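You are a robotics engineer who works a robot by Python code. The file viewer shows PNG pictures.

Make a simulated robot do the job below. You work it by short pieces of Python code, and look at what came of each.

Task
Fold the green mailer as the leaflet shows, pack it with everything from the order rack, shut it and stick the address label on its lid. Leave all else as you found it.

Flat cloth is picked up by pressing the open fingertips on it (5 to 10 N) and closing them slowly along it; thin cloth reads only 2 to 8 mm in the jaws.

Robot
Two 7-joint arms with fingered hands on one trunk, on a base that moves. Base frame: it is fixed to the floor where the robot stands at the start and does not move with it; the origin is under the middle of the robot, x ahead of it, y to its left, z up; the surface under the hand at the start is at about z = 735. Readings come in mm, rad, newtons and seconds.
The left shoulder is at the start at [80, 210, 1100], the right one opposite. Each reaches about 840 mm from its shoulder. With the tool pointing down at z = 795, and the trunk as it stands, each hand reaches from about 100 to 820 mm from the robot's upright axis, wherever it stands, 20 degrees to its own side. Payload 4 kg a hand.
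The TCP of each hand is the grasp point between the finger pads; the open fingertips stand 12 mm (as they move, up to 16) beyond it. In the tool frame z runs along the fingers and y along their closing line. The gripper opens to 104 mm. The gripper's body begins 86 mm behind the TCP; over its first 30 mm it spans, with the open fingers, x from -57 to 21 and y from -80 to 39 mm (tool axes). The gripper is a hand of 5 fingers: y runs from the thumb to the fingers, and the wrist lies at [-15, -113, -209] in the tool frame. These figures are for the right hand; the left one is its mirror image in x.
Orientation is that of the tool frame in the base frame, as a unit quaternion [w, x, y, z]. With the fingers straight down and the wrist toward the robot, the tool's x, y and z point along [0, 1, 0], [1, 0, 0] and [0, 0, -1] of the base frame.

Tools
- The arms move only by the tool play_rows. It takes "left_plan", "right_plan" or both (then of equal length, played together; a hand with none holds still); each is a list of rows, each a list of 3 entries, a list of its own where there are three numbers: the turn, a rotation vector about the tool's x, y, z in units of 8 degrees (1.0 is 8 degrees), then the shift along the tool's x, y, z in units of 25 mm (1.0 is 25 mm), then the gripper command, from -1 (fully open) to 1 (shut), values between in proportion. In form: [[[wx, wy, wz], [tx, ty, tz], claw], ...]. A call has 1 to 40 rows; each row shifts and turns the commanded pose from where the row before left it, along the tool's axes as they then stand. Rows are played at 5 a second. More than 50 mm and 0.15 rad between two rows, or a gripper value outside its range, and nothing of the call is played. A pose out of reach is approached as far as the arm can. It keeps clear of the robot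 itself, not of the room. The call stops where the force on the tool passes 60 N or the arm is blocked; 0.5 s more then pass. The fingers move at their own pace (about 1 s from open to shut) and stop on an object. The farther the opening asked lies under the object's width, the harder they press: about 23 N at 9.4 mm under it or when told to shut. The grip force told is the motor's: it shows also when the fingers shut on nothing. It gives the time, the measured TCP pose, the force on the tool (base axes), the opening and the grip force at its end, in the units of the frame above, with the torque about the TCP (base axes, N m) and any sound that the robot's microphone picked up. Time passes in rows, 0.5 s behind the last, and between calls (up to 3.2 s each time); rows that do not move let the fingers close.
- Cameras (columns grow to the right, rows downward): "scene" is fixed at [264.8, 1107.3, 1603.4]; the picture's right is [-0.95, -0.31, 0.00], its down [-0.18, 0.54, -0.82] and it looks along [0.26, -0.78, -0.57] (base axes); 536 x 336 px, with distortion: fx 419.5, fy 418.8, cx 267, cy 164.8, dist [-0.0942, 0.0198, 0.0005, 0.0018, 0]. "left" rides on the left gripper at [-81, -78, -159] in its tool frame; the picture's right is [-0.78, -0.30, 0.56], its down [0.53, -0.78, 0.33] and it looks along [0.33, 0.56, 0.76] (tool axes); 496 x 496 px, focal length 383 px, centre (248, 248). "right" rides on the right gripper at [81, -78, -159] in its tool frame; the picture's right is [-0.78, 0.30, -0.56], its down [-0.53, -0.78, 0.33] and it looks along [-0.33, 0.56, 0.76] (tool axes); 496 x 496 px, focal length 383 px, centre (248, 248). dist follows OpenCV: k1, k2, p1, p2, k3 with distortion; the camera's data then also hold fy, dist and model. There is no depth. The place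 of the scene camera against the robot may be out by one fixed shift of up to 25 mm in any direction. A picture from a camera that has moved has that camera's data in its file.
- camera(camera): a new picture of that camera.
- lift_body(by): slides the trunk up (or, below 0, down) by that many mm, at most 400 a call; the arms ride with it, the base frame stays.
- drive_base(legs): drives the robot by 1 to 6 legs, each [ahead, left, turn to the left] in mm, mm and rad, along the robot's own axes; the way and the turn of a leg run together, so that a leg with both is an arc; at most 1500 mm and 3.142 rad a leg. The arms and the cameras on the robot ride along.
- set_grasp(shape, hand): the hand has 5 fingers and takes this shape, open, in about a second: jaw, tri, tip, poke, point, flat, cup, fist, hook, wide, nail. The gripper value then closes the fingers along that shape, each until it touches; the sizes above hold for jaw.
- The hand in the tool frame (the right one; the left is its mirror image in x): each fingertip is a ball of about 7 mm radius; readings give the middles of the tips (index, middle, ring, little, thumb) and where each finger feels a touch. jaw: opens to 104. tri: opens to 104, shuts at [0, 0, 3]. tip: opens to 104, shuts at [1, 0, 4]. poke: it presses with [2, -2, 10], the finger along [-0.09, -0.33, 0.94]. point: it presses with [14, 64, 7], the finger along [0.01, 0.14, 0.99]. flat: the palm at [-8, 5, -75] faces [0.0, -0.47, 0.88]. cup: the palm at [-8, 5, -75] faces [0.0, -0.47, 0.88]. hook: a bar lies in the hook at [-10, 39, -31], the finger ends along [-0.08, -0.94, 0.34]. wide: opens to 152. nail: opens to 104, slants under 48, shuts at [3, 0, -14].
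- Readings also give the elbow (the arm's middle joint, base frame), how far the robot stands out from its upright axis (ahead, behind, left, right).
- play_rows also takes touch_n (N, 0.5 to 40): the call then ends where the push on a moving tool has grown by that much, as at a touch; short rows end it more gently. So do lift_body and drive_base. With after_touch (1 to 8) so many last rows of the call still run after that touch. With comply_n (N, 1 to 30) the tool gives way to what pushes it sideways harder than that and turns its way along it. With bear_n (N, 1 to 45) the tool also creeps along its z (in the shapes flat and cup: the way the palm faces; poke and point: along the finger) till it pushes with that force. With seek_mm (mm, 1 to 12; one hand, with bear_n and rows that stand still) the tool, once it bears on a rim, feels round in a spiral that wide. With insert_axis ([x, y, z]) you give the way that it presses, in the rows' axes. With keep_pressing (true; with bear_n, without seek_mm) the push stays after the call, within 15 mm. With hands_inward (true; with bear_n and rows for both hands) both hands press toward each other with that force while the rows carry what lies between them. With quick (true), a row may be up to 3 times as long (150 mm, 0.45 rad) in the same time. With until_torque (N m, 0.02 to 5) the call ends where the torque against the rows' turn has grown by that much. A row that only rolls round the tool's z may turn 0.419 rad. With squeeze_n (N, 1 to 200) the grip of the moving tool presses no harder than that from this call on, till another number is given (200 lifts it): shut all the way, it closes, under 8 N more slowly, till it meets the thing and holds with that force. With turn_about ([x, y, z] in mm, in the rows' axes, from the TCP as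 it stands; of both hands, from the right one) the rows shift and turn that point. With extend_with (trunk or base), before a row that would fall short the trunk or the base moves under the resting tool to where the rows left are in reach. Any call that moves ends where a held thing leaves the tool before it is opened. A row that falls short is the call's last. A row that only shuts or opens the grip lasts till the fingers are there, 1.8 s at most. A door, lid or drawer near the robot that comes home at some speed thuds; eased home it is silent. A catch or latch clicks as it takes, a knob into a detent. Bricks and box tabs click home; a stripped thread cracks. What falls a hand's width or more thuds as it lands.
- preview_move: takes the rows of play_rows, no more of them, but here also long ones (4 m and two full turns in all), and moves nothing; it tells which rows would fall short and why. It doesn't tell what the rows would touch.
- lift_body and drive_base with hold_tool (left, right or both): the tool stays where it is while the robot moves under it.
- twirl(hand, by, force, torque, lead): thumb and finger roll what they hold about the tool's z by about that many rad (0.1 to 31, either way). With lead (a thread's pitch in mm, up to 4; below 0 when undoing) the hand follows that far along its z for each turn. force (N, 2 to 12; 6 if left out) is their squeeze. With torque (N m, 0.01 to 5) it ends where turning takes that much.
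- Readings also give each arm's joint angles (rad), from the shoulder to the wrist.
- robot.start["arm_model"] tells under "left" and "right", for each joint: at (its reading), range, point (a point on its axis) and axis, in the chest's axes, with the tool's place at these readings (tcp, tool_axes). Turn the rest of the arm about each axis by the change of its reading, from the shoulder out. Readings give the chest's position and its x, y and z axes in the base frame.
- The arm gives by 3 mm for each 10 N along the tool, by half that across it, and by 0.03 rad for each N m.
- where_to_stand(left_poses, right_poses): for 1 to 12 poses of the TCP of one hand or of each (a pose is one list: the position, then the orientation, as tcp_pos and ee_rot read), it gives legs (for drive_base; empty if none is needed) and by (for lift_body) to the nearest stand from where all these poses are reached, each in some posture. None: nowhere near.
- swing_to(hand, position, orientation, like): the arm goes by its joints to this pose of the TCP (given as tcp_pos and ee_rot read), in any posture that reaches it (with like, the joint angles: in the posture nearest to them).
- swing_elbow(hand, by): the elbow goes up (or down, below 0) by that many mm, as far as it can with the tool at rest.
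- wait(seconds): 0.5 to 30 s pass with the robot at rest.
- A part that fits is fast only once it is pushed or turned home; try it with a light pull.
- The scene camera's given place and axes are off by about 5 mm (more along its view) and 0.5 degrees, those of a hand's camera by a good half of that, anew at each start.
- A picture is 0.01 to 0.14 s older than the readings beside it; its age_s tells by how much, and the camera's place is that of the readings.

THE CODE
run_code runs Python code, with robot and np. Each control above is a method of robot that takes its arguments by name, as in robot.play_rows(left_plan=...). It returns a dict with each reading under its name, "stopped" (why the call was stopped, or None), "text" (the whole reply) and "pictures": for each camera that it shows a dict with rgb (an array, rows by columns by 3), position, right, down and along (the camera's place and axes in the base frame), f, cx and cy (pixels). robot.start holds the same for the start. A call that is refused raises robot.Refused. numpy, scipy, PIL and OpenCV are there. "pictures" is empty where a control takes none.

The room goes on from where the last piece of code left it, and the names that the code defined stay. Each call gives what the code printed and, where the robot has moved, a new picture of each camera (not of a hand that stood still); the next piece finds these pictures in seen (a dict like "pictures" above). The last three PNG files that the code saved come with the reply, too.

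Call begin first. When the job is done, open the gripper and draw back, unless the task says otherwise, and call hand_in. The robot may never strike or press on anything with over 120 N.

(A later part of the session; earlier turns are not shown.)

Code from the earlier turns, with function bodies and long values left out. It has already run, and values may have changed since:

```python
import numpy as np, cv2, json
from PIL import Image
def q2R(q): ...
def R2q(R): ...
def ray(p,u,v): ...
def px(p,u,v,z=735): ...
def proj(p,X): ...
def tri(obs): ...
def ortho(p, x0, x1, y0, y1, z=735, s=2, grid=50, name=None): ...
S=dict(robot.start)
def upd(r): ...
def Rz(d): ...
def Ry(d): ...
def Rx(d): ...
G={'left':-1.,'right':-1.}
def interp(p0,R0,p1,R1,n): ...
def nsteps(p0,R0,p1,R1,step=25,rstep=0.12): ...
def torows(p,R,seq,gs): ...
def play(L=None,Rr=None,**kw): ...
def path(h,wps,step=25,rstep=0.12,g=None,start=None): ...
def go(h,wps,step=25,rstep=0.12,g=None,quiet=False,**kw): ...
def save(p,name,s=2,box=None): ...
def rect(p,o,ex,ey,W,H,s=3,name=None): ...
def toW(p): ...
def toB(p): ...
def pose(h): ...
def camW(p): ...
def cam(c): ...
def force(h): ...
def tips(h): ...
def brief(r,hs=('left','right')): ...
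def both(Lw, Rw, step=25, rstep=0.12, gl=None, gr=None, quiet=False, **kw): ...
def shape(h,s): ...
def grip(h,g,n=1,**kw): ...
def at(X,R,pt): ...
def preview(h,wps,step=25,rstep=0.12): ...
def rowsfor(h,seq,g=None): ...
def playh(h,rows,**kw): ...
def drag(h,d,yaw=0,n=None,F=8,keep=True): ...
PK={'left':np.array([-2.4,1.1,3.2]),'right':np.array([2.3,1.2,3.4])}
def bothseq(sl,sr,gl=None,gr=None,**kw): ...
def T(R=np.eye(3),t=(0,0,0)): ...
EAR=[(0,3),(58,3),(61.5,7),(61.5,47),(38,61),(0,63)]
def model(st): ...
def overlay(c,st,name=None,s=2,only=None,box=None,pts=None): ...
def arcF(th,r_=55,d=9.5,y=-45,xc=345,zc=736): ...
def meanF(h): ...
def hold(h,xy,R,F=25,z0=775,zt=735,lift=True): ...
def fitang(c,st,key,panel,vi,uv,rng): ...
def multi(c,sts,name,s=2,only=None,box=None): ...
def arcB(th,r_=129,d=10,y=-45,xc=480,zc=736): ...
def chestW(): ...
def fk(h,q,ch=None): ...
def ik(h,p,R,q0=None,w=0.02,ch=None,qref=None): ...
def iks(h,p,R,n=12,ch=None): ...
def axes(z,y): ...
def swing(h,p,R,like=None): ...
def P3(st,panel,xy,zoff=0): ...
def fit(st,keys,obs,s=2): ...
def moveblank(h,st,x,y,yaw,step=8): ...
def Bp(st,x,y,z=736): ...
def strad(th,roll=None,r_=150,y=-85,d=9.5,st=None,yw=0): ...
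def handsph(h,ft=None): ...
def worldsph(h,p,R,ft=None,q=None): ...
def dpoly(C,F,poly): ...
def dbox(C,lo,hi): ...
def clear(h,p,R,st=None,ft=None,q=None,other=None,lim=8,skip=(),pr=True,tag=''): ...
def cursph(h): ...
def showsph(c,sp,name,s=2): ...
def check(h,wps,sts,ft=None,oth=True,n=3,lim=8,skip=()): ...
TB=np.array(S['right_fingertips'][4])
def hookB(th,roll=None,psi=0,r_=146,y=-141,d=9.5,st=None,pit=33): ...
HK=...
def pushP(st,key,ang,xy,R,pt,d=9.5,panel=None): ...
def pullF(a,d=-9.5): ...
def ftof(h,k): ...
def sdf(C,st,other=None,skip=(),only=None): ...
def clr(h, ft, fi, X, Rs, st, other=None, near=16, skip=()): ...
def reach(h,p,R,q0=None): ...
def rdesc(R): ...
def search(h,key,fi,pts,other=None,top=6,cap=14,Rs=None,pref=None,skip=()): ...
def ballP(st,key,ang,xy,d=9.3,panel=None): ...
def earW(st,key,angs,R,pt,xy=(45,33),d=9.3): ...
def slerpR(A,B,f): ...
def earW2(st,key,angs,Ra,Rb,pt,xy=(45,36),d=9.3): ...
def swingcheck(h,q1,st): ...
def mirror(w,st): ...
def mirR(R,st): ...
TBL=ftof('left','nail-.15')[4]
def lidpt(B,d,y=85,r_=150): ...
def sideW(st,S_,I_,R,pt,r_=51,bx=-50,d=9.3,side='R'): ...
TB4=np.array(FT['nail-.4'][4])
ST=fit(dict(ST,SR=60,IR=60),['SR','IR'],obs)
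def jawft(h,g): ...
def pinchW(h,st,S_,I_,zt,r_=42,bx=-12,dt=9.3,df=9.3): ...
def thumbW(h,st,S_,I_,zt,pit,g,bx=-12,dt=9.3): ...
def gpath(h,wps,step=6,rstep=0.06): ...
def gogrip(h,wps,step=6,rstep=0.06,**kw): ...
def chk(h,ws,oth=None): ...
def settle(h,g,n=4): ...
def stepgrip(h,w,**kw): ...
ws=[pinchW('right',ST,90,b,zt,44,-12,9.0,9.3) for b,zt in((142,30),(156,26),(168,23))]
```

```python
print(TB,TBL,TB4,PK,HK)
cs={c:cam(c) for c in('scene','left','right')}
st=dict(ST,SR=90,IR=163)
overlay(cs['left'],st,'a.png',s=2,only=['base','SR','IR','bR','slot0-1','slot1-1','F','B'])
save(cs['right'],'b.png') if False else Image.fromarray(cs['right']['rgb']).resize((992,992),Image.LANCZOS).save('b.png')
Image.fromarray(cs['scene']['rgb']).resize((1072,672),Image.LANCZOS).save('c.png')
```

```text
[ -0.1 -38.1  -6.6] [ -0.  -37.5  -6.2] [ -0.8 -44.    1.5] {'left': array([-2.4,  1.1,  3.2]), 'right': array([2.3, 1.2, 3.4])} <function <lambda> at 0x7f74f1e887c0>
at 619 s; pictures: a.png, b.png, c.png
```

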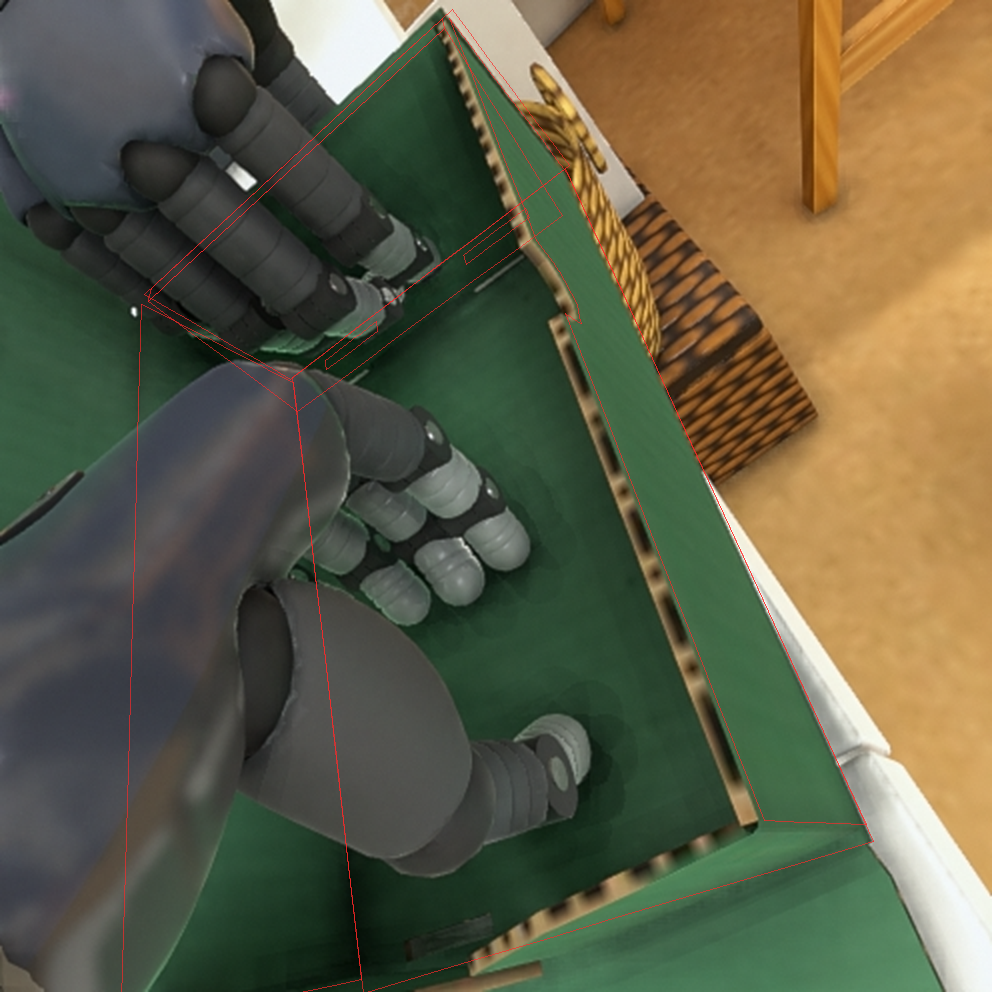

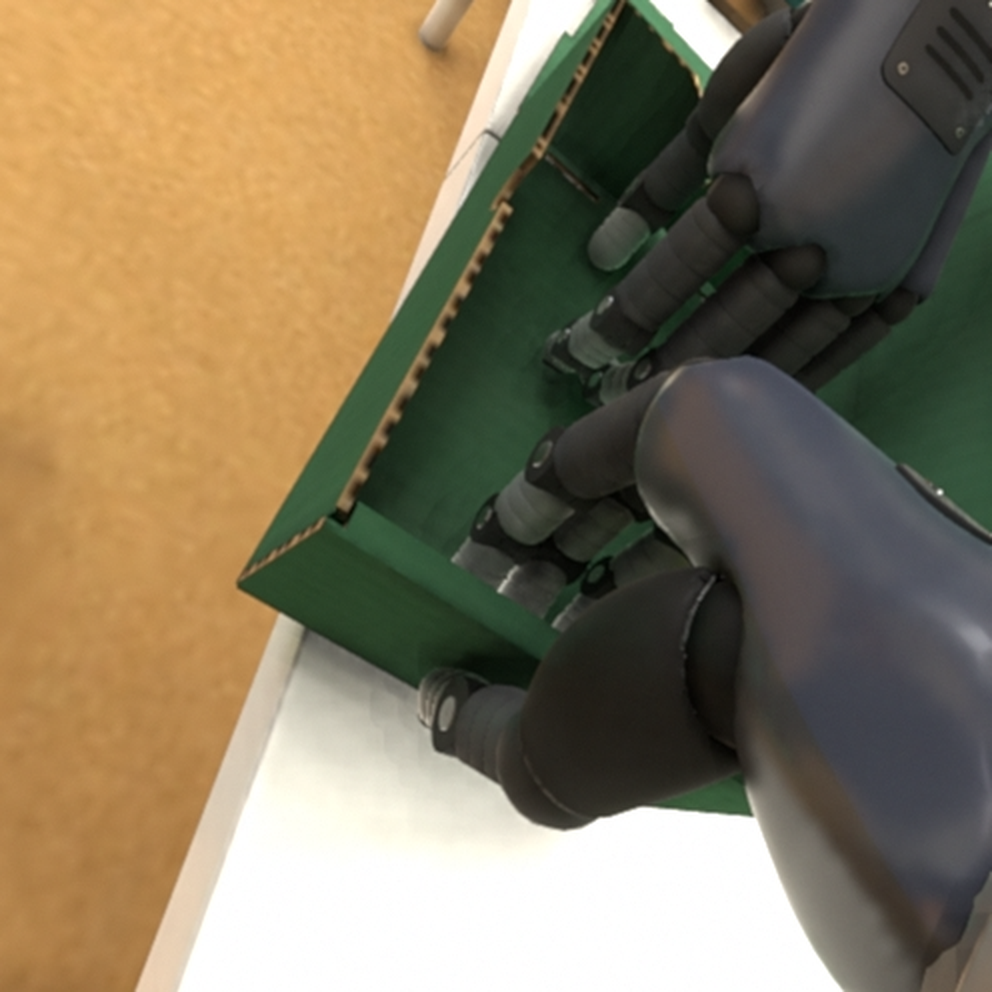

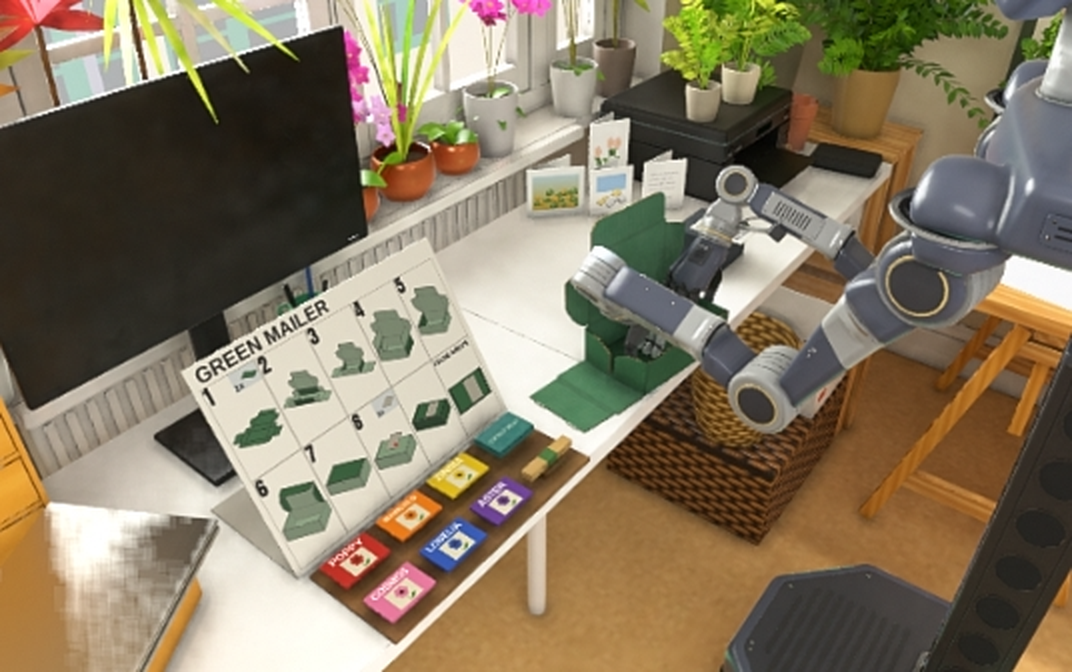

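```python
def stat(h,r=None):
    p,R=pose(h);x=[l for l in r['text'].split('\n') if any(k in l for k in('sound','click','heard','stopped','touch'))] if r else []
    print(h,'p',np.round(p,1),'w',S[h+'_width'],'ff',S[h+'_finger_force'],'F',np.round(force(h),1),x)
def nudge(h,d,g=None,dR=None,n=1,**kw):
    # relative to the commanded pose; d in W mm
    p,R=pose(h);t=R.T@np.array(d,float)/25/n
    w=[0,0,0] if dR is None else list(R.T@np.array(dR,float)/8/n)
    rows=[[[float(a) for a in w],[float(a) for a in t],float(G[h] if g is None else g)]]*n
    r=playh(h,rows,**kw);stat(h,r);return r
print(np.round(tips('right'),1));print(np.round(tips('left'),1))
r=nudge('right',[0,0,1.5]);r=nudge('right',[0,0,1.5])
```

```text
[[ 394.6  -92.3  762.3]
 [ 411.   -93.2  762.2]
 [ 427.9  -96.4  766.2]
 [ 440.9  -99.5  777.7]
 [ 395.6 -123.9  766.3]]
[[415.3   4.3 745.2]
 [432.5   5.3 745.5]
 [448.    3.4 749.3]
 [463.    0.3 762.2]
 [424.4  60.9 747.4]]
right p [ 397.8 -108.8  766.3] w 20.0 ff 23.6 F [ 2.3  9.3 12.5] ['left_touch: [[-10.3, 30.2, 10.8], -, -, -, [-3.9, -29.6, 10.5]]', 'right_touch: [[5.9, 13.6, 4.7], [-12.6, 14.9, 9.7], [-27.1, 12.0, 2.1], -, [-0.4, -10.2, 2.0]]']
right p [ 397.8 -109.   766.5] w 20.0 ff 22.7 F [2.1 9.6 7.7] ['left_touch: [[-9.2, 30.0, 10.9], -, -, -, [-4.6, -30.0, 10.7]]', 'right_touch: [[6.5, 12.7, 5.1], [-10.9, 15.0, 9.0], [-28.3, 11.9, 2.5], -, [0.3, -10.0, 3.1]]']
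at 620 s; pictures: scene
```

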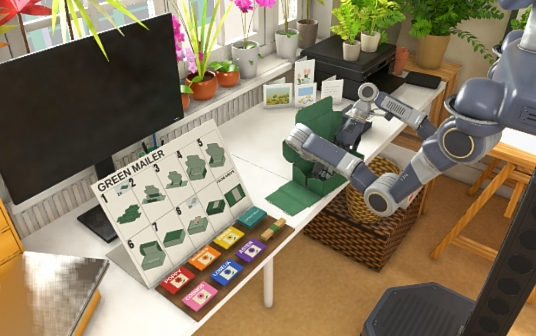

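```python
def stat(h,r=None):
    p,R=pose(h);x=[l for l in r['text'].split('\n') if any(k in l for k in('sound','click','heard','stopped'))] if r else []
    print(h,'p',np.round(p,1),'w',S[h+'_width'],'ff',S[h+'_finger_force'],'F',np.round(force(h),1),x)
r=nudge('right',[0,0.5,1.5]);r=nudge('right',[0,0.5,1.5],g=1.0);r=nudge('right',[0,0,1.5]);r=nudge('right',[0,0,0])
print(np.round(tips('right'),1),force('left'))
```

```text
right p [ 397.7 -109.1  766.6] w 19.9 ff 23.0 F [2.9 8.9 4.9] []
right p [ 397.6 -109.2  766.8] w 19.3 ff 22.9 F [2.6 7.  2.2] []
right p [ 396.8 -109.7  767.2] w 19.3 ff 23.1 F [2.3 6.1 0.5] []
right p [ 397.6 -111.1  766.5] w 19.2 ff 23.0 F [2.4 5.8 1. ] []
[[ 394.5  -95.2  762.6]
 [ 409.7  -96.1  761.9]
 [ 426.9  -99.9  766.1]
 [ 440.8 -101.5  777.2]
 [ 396.1 -125.4  766.1]] [-0.2  0.9 21.1]
at 621 s; pictures: scene
```

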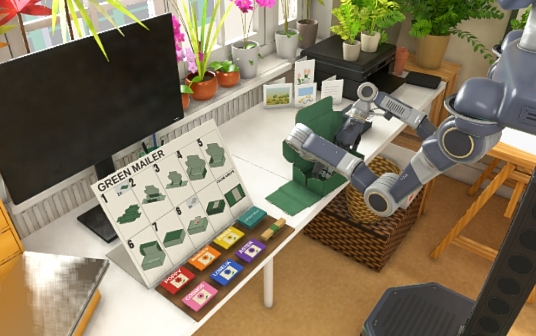

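```python
cl=cam('left');cr=cam('right')
def enh(c,name,box=None,s=4,gam=0.6):
    a=(255*(c['rgb']/255.)**gam).astype('u1');I=Image.fromarray(a)
    if box:I=I.crop(box)
    I.resize((int(I.width*s),int(I.height*s)),Image.LANCZOS).save(name)
enh(cl,'a.png',(60,0,320,260));enh(cr,'b.png',(100,200,340,420))
st=dict(ST,SR=90,IR=165,F=91)
overlay(cr,st,'c.png',s=4,only=['base','SR','IR','bR','slot0-1','slot1-1','F','FR'],box=(100,200,340,420))
```

```text
at 622 s; pictures: a.png, b.png, c.png
```

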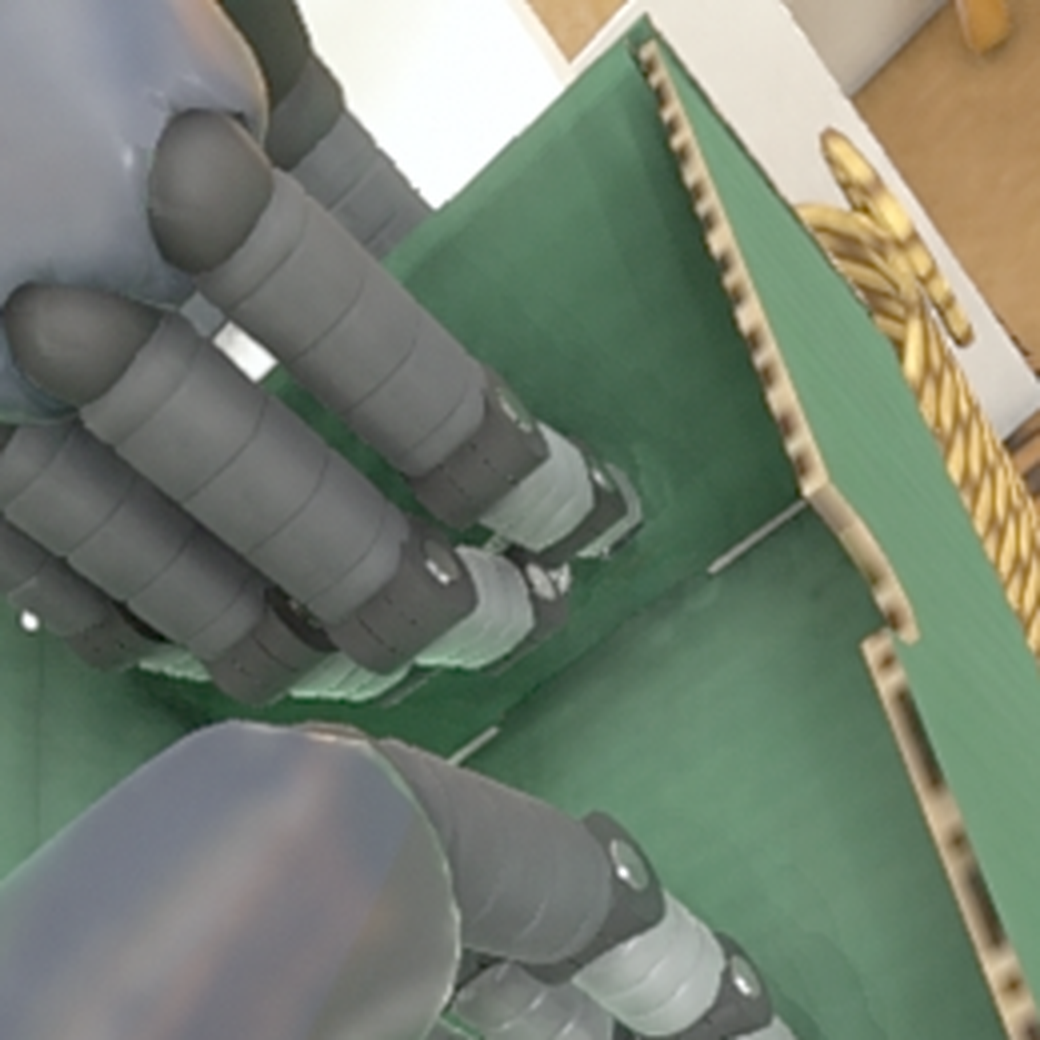

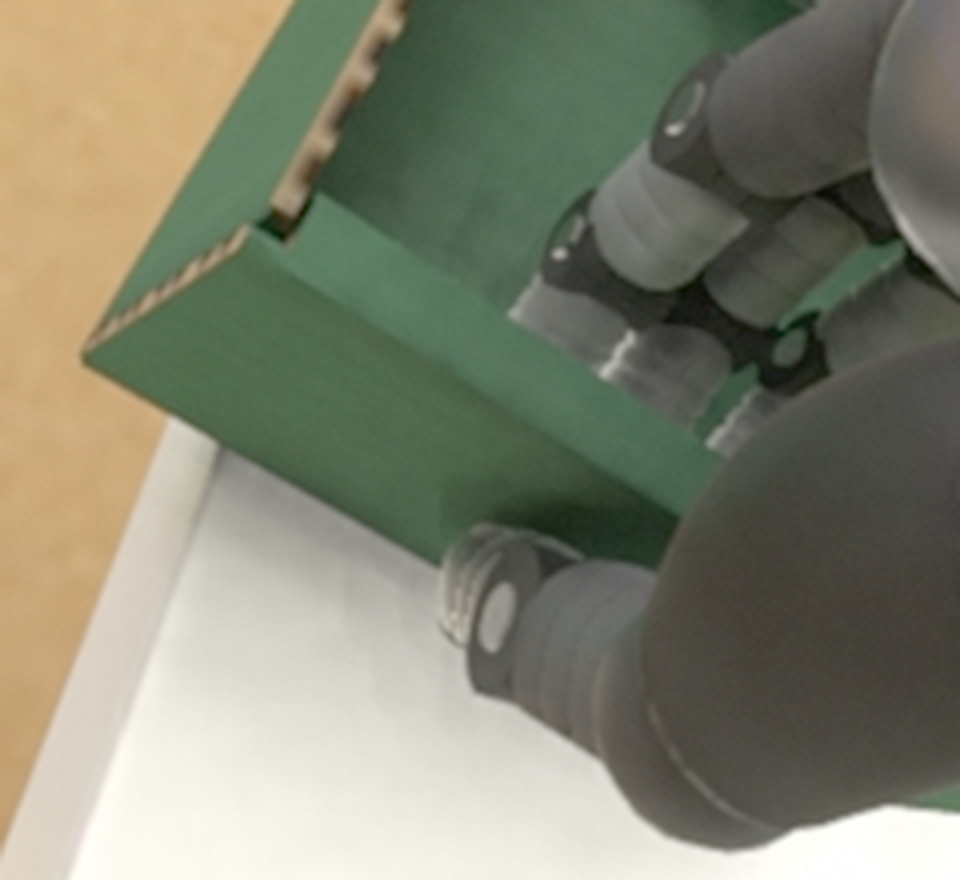

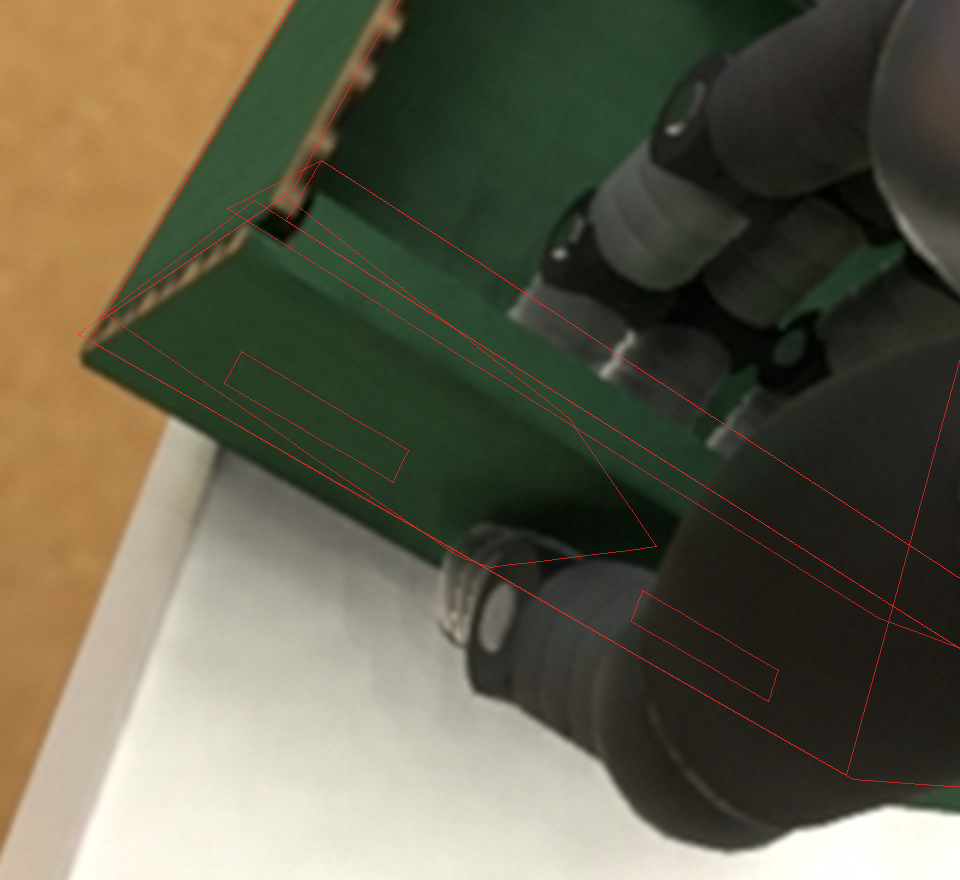

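```python
p,R=pose('right');print(np.round(R,2))
st=dict(ST,y=-13.5,SR=88,IR=164,F=91)
for dz in(0,-8,-15):
    clear('right',p+[0,1.5,dz],R,st,None,S['right_joint angles'],cursph('left'),tag=str(dz))
# tab lines on floor
for uv in[(60+712/4,570/4),(60+805/4,505/4),(60+497/4,732/4),(60+452/4,762/4)]:
    X=px(cl,uv[0]-.5,uv[1]-.5,737);print(np.round(Rz(-st['yaw'])@(X-[st['x'],st['y'],0]),1))
print(EAR)
```

```text
[[-1.   0.1 -0. ]
 [ 0.1  1.  -0.1]
 [ 0.  -0.1 -1. ]]
0 FR/thumb3:-5 FR/thumb2:4 SR/thumb3:-5 SR/thumb2:4 bR/thumb2:7 IR/index3:-3 IR/middle3:-2 IR/ring3:-1
-8 FR/thumb3:-5 FR/thumb2:4 SR/thumb3:-5 SR/thumb2:4 SR/thumb1:8 bR/thumb2:7 bR/thumb1:8 IR/index3:-5 IR/middle3:-4 IR/ring3:-4
-15 table/middle3:4 table/index3:4 table/thumb3:8 base/middle3:2 base/index3:2 base/ring3:6 FR/thumb3:-5 FR/thumb2:4 SR/thumb3:-4 SR/thumb2:4 SR/thumb1:5 bR/thumb1:5 IR/index3:-7 IR/middle3:-6 IR/ring3:-6
[-22.  -83.7 737. ]
[-41.6 -83.1 737. ]
[ 28.9 -82.7 737. ]
[ 40.4 -83.4 737. ]
[(0, 3), (58, 3), (61.5, 7), (61.5, 47), (38, 61), (0, 63)]
at 622 s; pictures: none, as the robot has not moved
```

```python
r=nudge('right',[0,1.5,0],g=0.5,squeeze_n=8);r=nudge('right',[0,0,0],n=2)
r=nudge('right',[0.3,2.0,-13],n=6,touch_n=15);print(np.round(tips('right'),1))
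r=nudge('right',[0,0,0],n=2)
print(np.round(tips('right'),1))
```

```text
right p [ 395.5 -112.2  766.6] w 23.8 ff 0.0 F [1.3 2.3 2.1] []
right p [ 396.7 -111.6  767.2] w 26.4 ff 0.1 F [0.9 1.1 2.2] []
right p [ 395.6 -108.7  755. ] w 26.7 ff 0.0 F [0.9 3.7 3.3] []
[[ 392.7  -89.1  750.4]
 [ 409.1  -89.6  748.8]
 [ 425.1  -93.   753.5]
 [ 440.7  -95.9  764.8]
 [ 393.3 -126.5  754.1]]
right p [ 395.2 -108.6  754.7] w 26.8 ff 0.1 F [0.5 5.3 4.2] []
[[ 392.6  -88.9  749.9]
 [ 408.5  -89.9  749.1]
 [ 425.5  -93.4  753.1]
 [ 440.3  -95.8  764.5]
 [ 393.1 -126.3  753. ]]
at 625 s; pictures: scene, right
```

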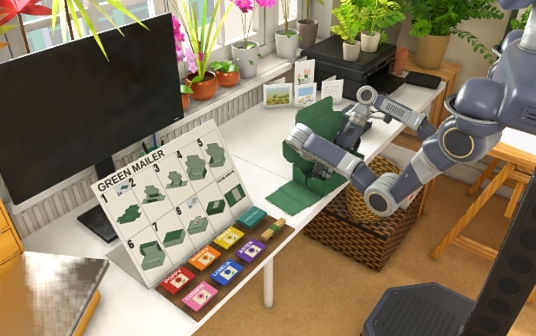

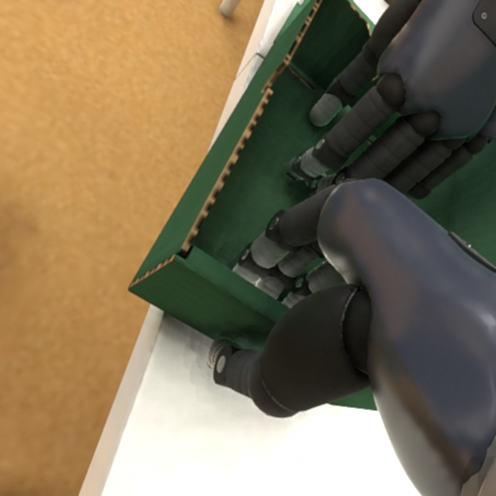

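```python
r=nudge('right',[0,-1.5,0.5],g=1.0,squeeze_n=200,n=2);r=nudge('right',[0,0,0],n=3)
print(np.round(tips('right'),1),force('left'))
```

```text
right p [ 395.6 -114.3  751.7] w 22.1 ff 22.7 F [-0.  -2.2 -0.1] []
right p [ 395.7 -115.4  752.4] w 12.4 ff 22.8 F [-1.2 -8.2 -0.2] []
[[ 390.9 -102.9  748.3]
 [ 408.1 -104.3  748.3]
 [ 424.4 -105.5  751.6]
 [ 439.4 -109.   762.4]
 [ 394.4 -122.1  752.2]] [-0.7  1.4 20.4]
at 627 s; pictures: scene, right
```

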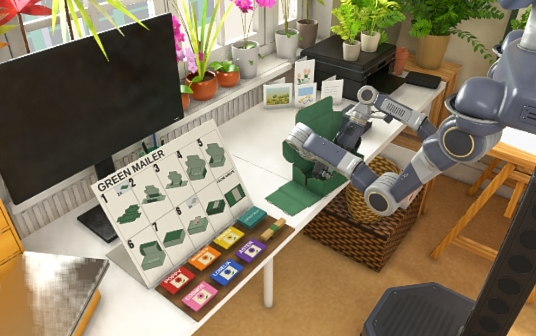

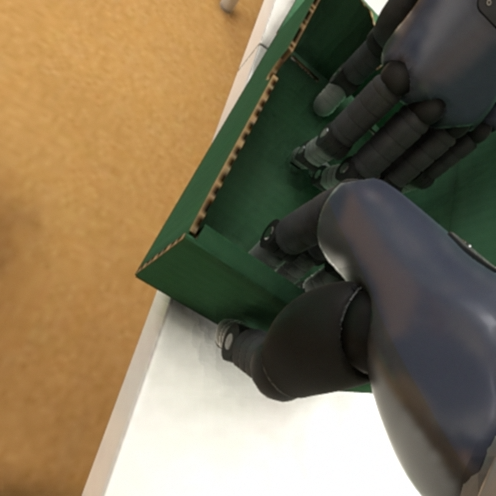

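```python
r=nudge('right',[0,-2,0],n=2);r=nudge('right',[0,0,0],n=3)
print(r['text'])
cl=cam('left');enh(cl,'a.png',(60,0,320,260))
```

```text
right p [ 395.8 -115.5  752.4] w 12.0 ff 23.5 F [-1.  -4.3  1. ] []
right p [ 395.7 -115.5  752.4] w 12.0 ff 23.3 F [-1.  -5.2  0.1] []
t: 628.8
left_tcp_pos: [440.6, -22.0, 750.1]
left_ee_rot: [0.002, 0.979, -0.202, 0.004]
left_force: [-0.6, 0.0, 22.4]
left_mean force: [0.15, 0.41, 21.11]
left_still pressing with: 22
left_torque: [0.2, 0.09, 0.0]
left_width: 42.8
left_finger_force: 3.1
left_shape: jaw
left_fingertips: [[-6.4, 27.4, 4.3], [11.2, 27.2, 3.9], [26.8, 28.2, 0.3], [42.1, 30.4, -12.5], [-0.7, -27.2, 2.4]]
left_touch: [[-10.5, 28.8, 10.4], -, -, -, [-5.1, -30.9, 10.7]]
left_joint angles: [-0.175, 0.628, 0.089, 1.052, 0.599, -1.628, -1.482]
left_elbow: [229.7, 203.1, 905.5]
right_tcp_pos: [365.6, -152.7, 752.4]
right_ee_rot: [-0.019, 0.243, 0.969, -0.047]
right_force: [-2.7, -4.6, 0.1]
right_mean force: [-2.21, -4.17, -0.11]
right_torque: [-0.01, -0.03, 0.02]
right_width: 12.0
right_finger_force: 23.3
right_shape: jaw
right_fingertips: [[6.6, 12.0, 3.0], [-10.7, 13.1, 2.7], [-27.8, 11.9, -0.6], [-42.2, 11.6, -11.6], [0.3, -6.8, 0.9]]
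right_touch: [[5.9, 7.0, 3.5], [-9.7, 6.8, 2.2], [-28.0, 7.4, 0.0], -, [-0.5, -2.2, 0.7]]
right_joint angles: [0.04, 0.482, -0.084, 1.318, 0.579, -1.677, -1.286]
right_elbow: [61.5, -156.0, 886.8]
right joints allow a turn about the tool's z of: [4.189, -2.094]
trunk travel left (down, up): [-536.0, 304.0]
robot x, y, heading: [-55.1, 114.9, -0.344]
stands out: [574.0, 270.0, 284.0, 278.0]
chest position: [-54.9, 113.6, 1160.2]
chest axes: [[0.9411, -0.338, -0.0004], [0.338, 0.9411, 0.001], [0.0, -0.001, 1.0]]
at 629 s; pictures: scene, a.png
```

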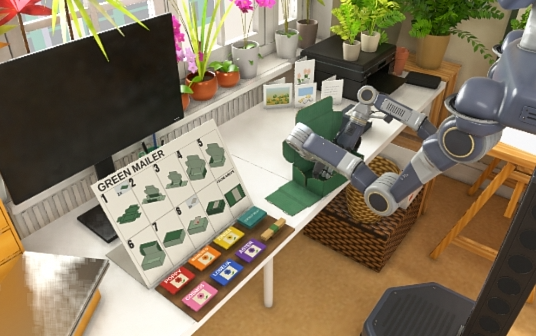

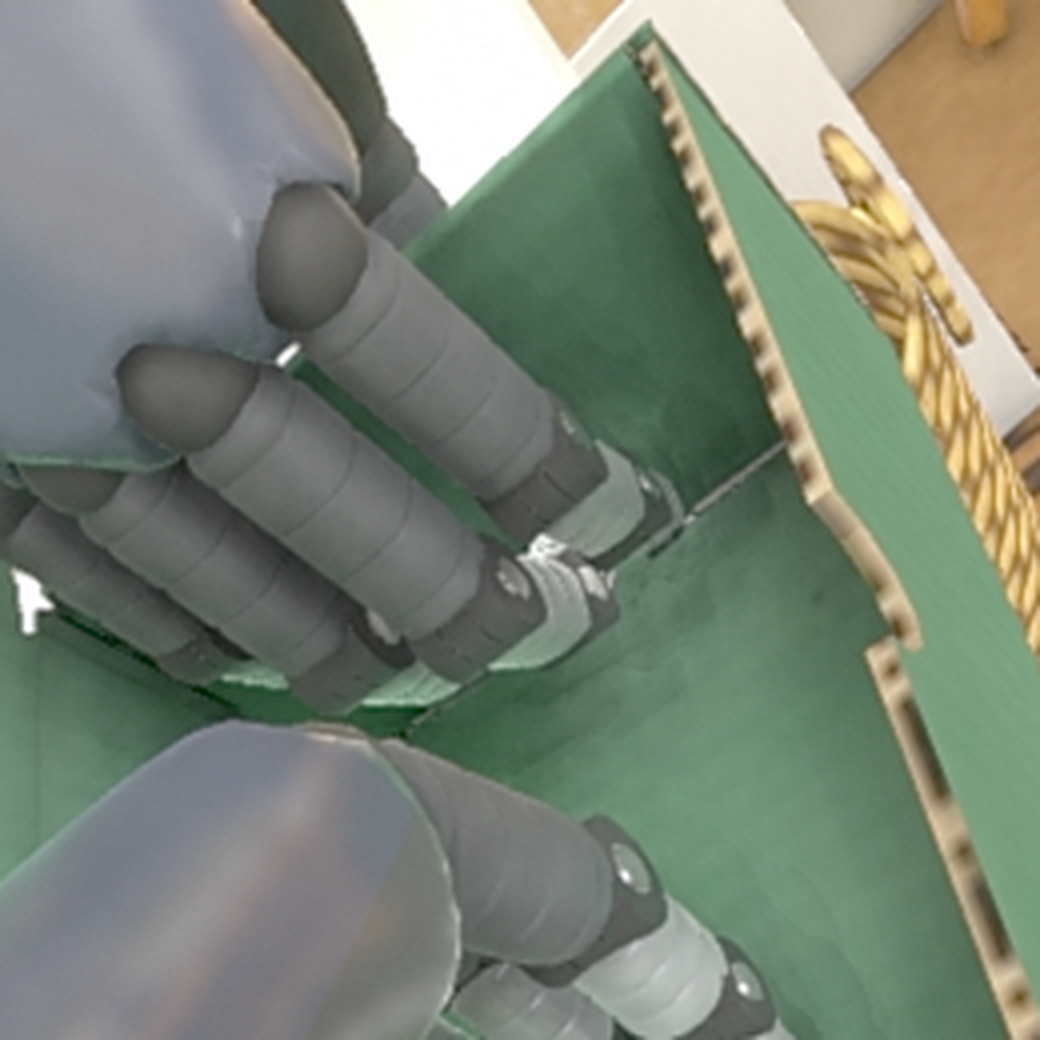

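```python
print([k for k in S.keys()])
st=dict(ST,y=-13.5,SR=90,IR=178,F=91)
for uv in[(60+690/4,520/4),(60+780/4,447/4),(60+650/4,555/4),(60+420/4,720/4)]:
    X=px(cl,uv[0]-.5,uv[1]-.5,737);print(np.round(Rz(-st['yaw'])@(X-[st['x'],st['y'],0]),1))
enh(cl,'a.png',(190,90,270,160),s=12)
cr=cam('right');enh(cr,'b.png',(100,180,340,400))
```

```text
['stopped', 'text', 't', 'left_tcp_pos', 'left_ee_rot', 'left_force', 'left_torque', 'left_width', 'left_finger_force', 'left_shape', 'left_fingertips', 'left_joint angles', 'left_elbow', 'right_tcp_pos', 'right_ee_rot', 'right_force', 'right_torque', 'right_width', 'right_finger_force', 'right_shape', 'right_fingertips', 'right_joint angles', 'right_elbow', 'trunk travel left (down, up)', 'robot x, y, heading', 'stands out', 'chest position', 'chest axes', 'pictures', 'arm_model', "left joints allow a turn about the tool's z of", "right joints allow a turn about the tool's z of", 'left_mean force', 'right_mean force', 'left_touch', 'stopped in row 9 (left hand)', 'left_still pressing with', 'stopped in row 13 (right hand)', 'right_touch', 'stopped in row 11 (right hand)', 'stopped in row 10 (left hand)', 'left hand out of reach, approached as far as the arm can', 'stopped in row 13 (left hand)', 'stopped in row 10 (right hand)', 'stopped in row 7 (left hand)', 'stopped in row 5 (left hand)', 'right hand out of reach, approached as far as the arm can', 'stopped in row 16 (left hand)', 'stopped in row 18 (left hand)', 'stopped in row 9 (right hand)', 'right_still pressing with']
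[-20.7 -98.5 737. ]
[-41.  -99.6 737. ]
[-11.2 -97.4 737. ]
[ 46.9 -99.4 737. ]
at 629 s; pictures: a.png, b.png
```

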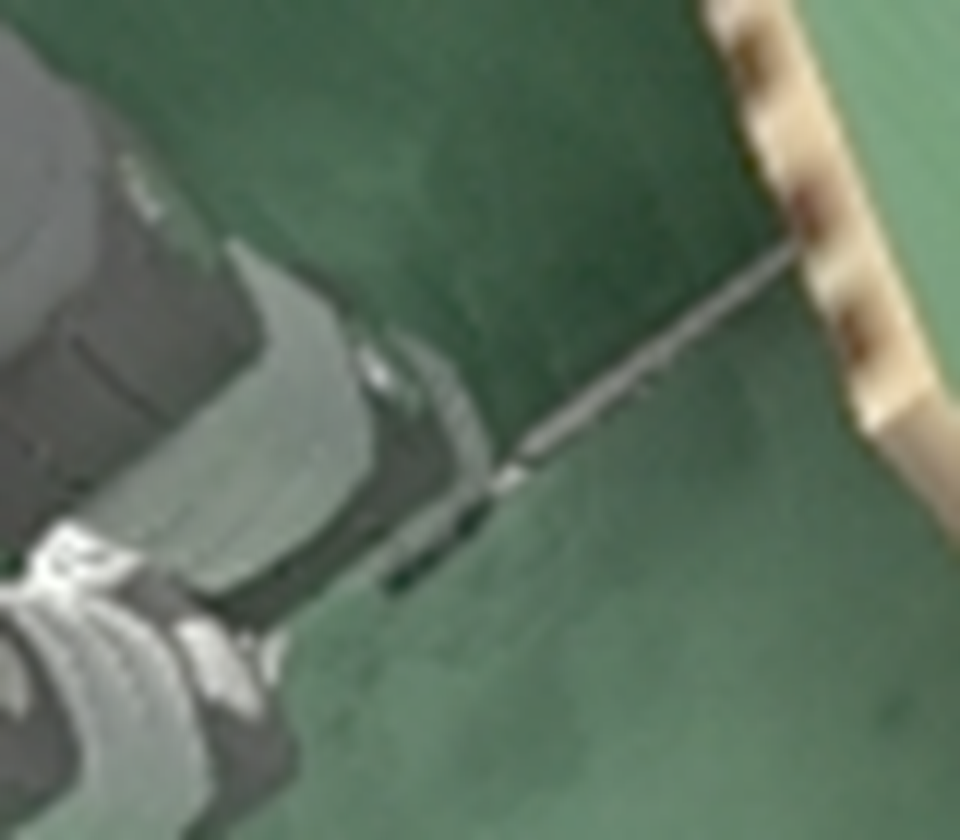

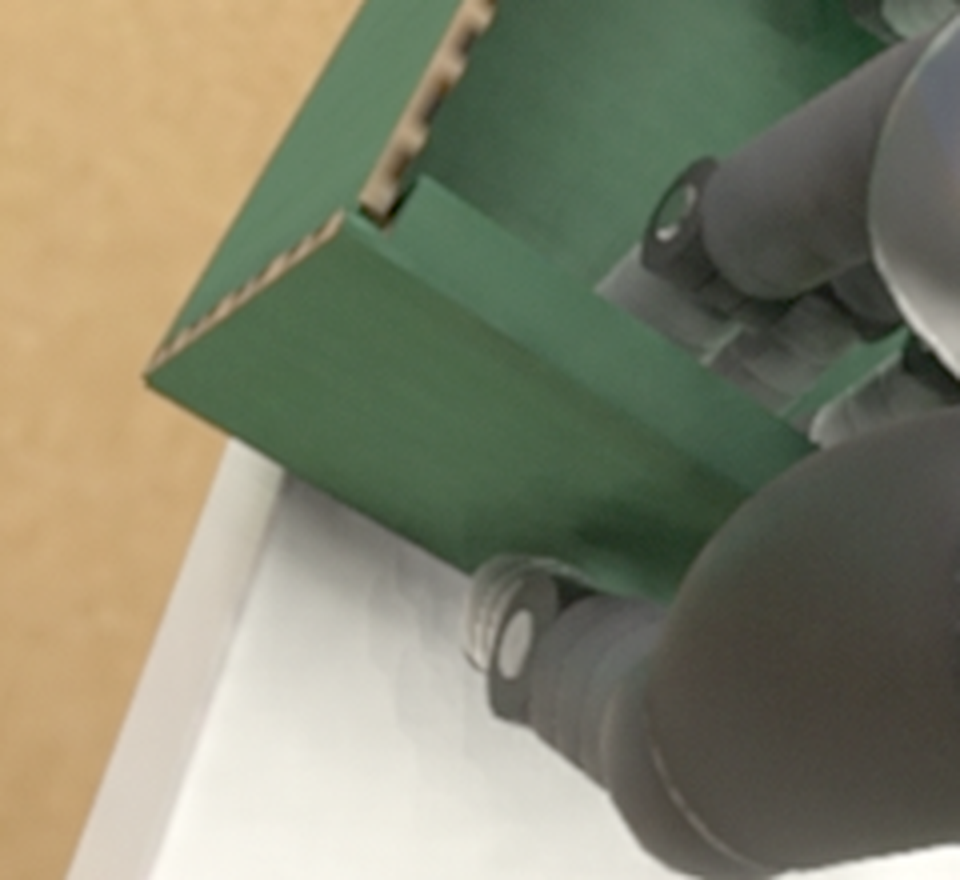

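```python
def stat(h,r=None):
    p,R=pose(h);x=[]
    if r:
        known=('tcp_pos','ee_rot','_force','_torque','_width','_shape','_fingertips','joint angles','_elbow','trunk travel','robot x','stands out','chest ','joints allow','_touch','mean force','still pressing')
        x=[l for l in r['text'].split('\n') if l.split(':')[0]!='t' and not any(a in l.split(':')[0] for a in known)]
    print(h,'p',np.round(p,1),'w',S[h+'_width'],'ff',S[h+'_finger_force'],'F',np.round(force(h),1),x)
for i in range(3):
    r=nudge('right',[-0.2,-1.5,0],n=2)
r=nudge('right',[0,0,0],n=3);print(S['right_touch'],force('left'))
cl=cam('left');enh(cl,'a.png',(190,90,270,160),s=12)
```

```text
right p [ 395.  -116.8  753.1] w 12.0 ff 23.0 F [-1.6 -2.1 -0.2] []
right p [ 394.9 -117.3  753.3] w 11.7 ff 23.1 F [-0.8 -0.5 -0.4] []
right p [ 394.6 -117.7  753. ] w 9.8 ff 22.8 F [-1.2  2.3  0.3] []
right p [ 394.8 -117.5  753.2] w 9.0 ff 23.1 F [-0.5  3.3 -0.5] []
[[5.8, 8.9, 4.4], [-9.6, 8.5, 2.9], [-26.9, 7.2, 0.3], [-42.2, 7.1, -12.1], [0.1, -1.1, 1.7]] [ 0.1 -0.3 21.5]
at 631 s; pictures: scene, a.png
```

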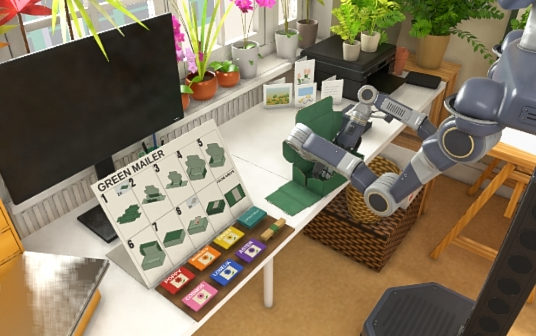

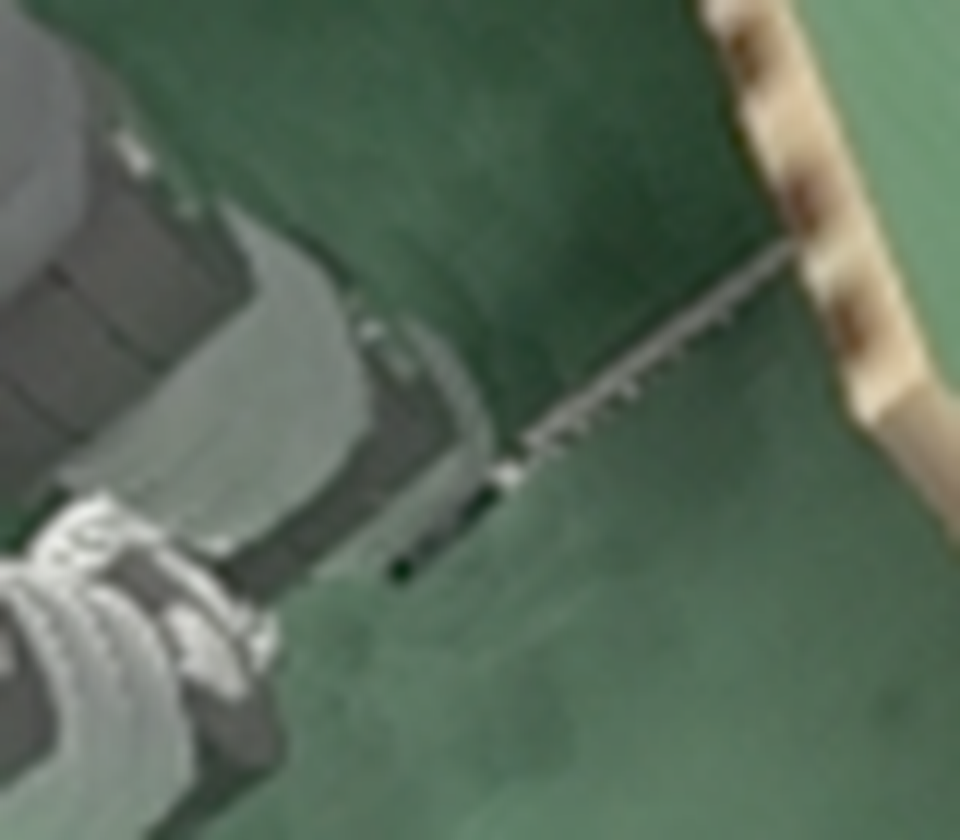

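```python
r=nudge('right',[-0.2,-1.5,0],n=2);r=nudge('right',[-0.2,-1.0,-1],n=2);r=nudge('right',[0,0,0],n=3);print(S['right_touch'],force('left'))
cl0=cam('left');enh(cl0,'a.png',(190,90,270,160),s=12)
r=nudge('right',[0.5,4,1],n=2)
r=nudge('right',[0,0,0],g=0.3,n=3);r=nudge('right',[0,0,0],n=3)
cl=cam('left');enh(cl,'b.png',(190,90,270,160),s=12);enh(cl,'c.png',(60,0,320,260))
```

```text
right p [ 394.7 -117.9  753.3] w 9.1 ff 22.7 F [-0.7  5.6  0.3] []
right p [ 394.7 -117.9  753.2] w 9.1 ff 23.1 F [0.2 7.2 0.9] []
right p [ 394.7 -117.9  753.2] w 9.1 ff 22.7 F [0.7 6.7 0.1] []
[[6.6, 8.4, 4.5], [-10.4, 9.6, 2.7], [-27.1, 8.3, -0.4], [-42.3, 6.3, -11.5], [0.5, -0.9, 0.6]] [-0.1 -0.4 21.5]
right p [ 394.8 -117.2  753.2] w 8.9 ff 22.9 F [-0.2  2.  -0.6] []
right p [ 394.8 -117.6  753.2] w 34.4 ff 0.0 F [-0.6  0.7  0. ] ['heard: click, click']
right p [ 394.8 -117.6  753.2] w 34.4 ff 0.0 F [-0.1  0.3  1.1] []
at 637 s; pictures: scene, right, a.png, b.png, c.png
```

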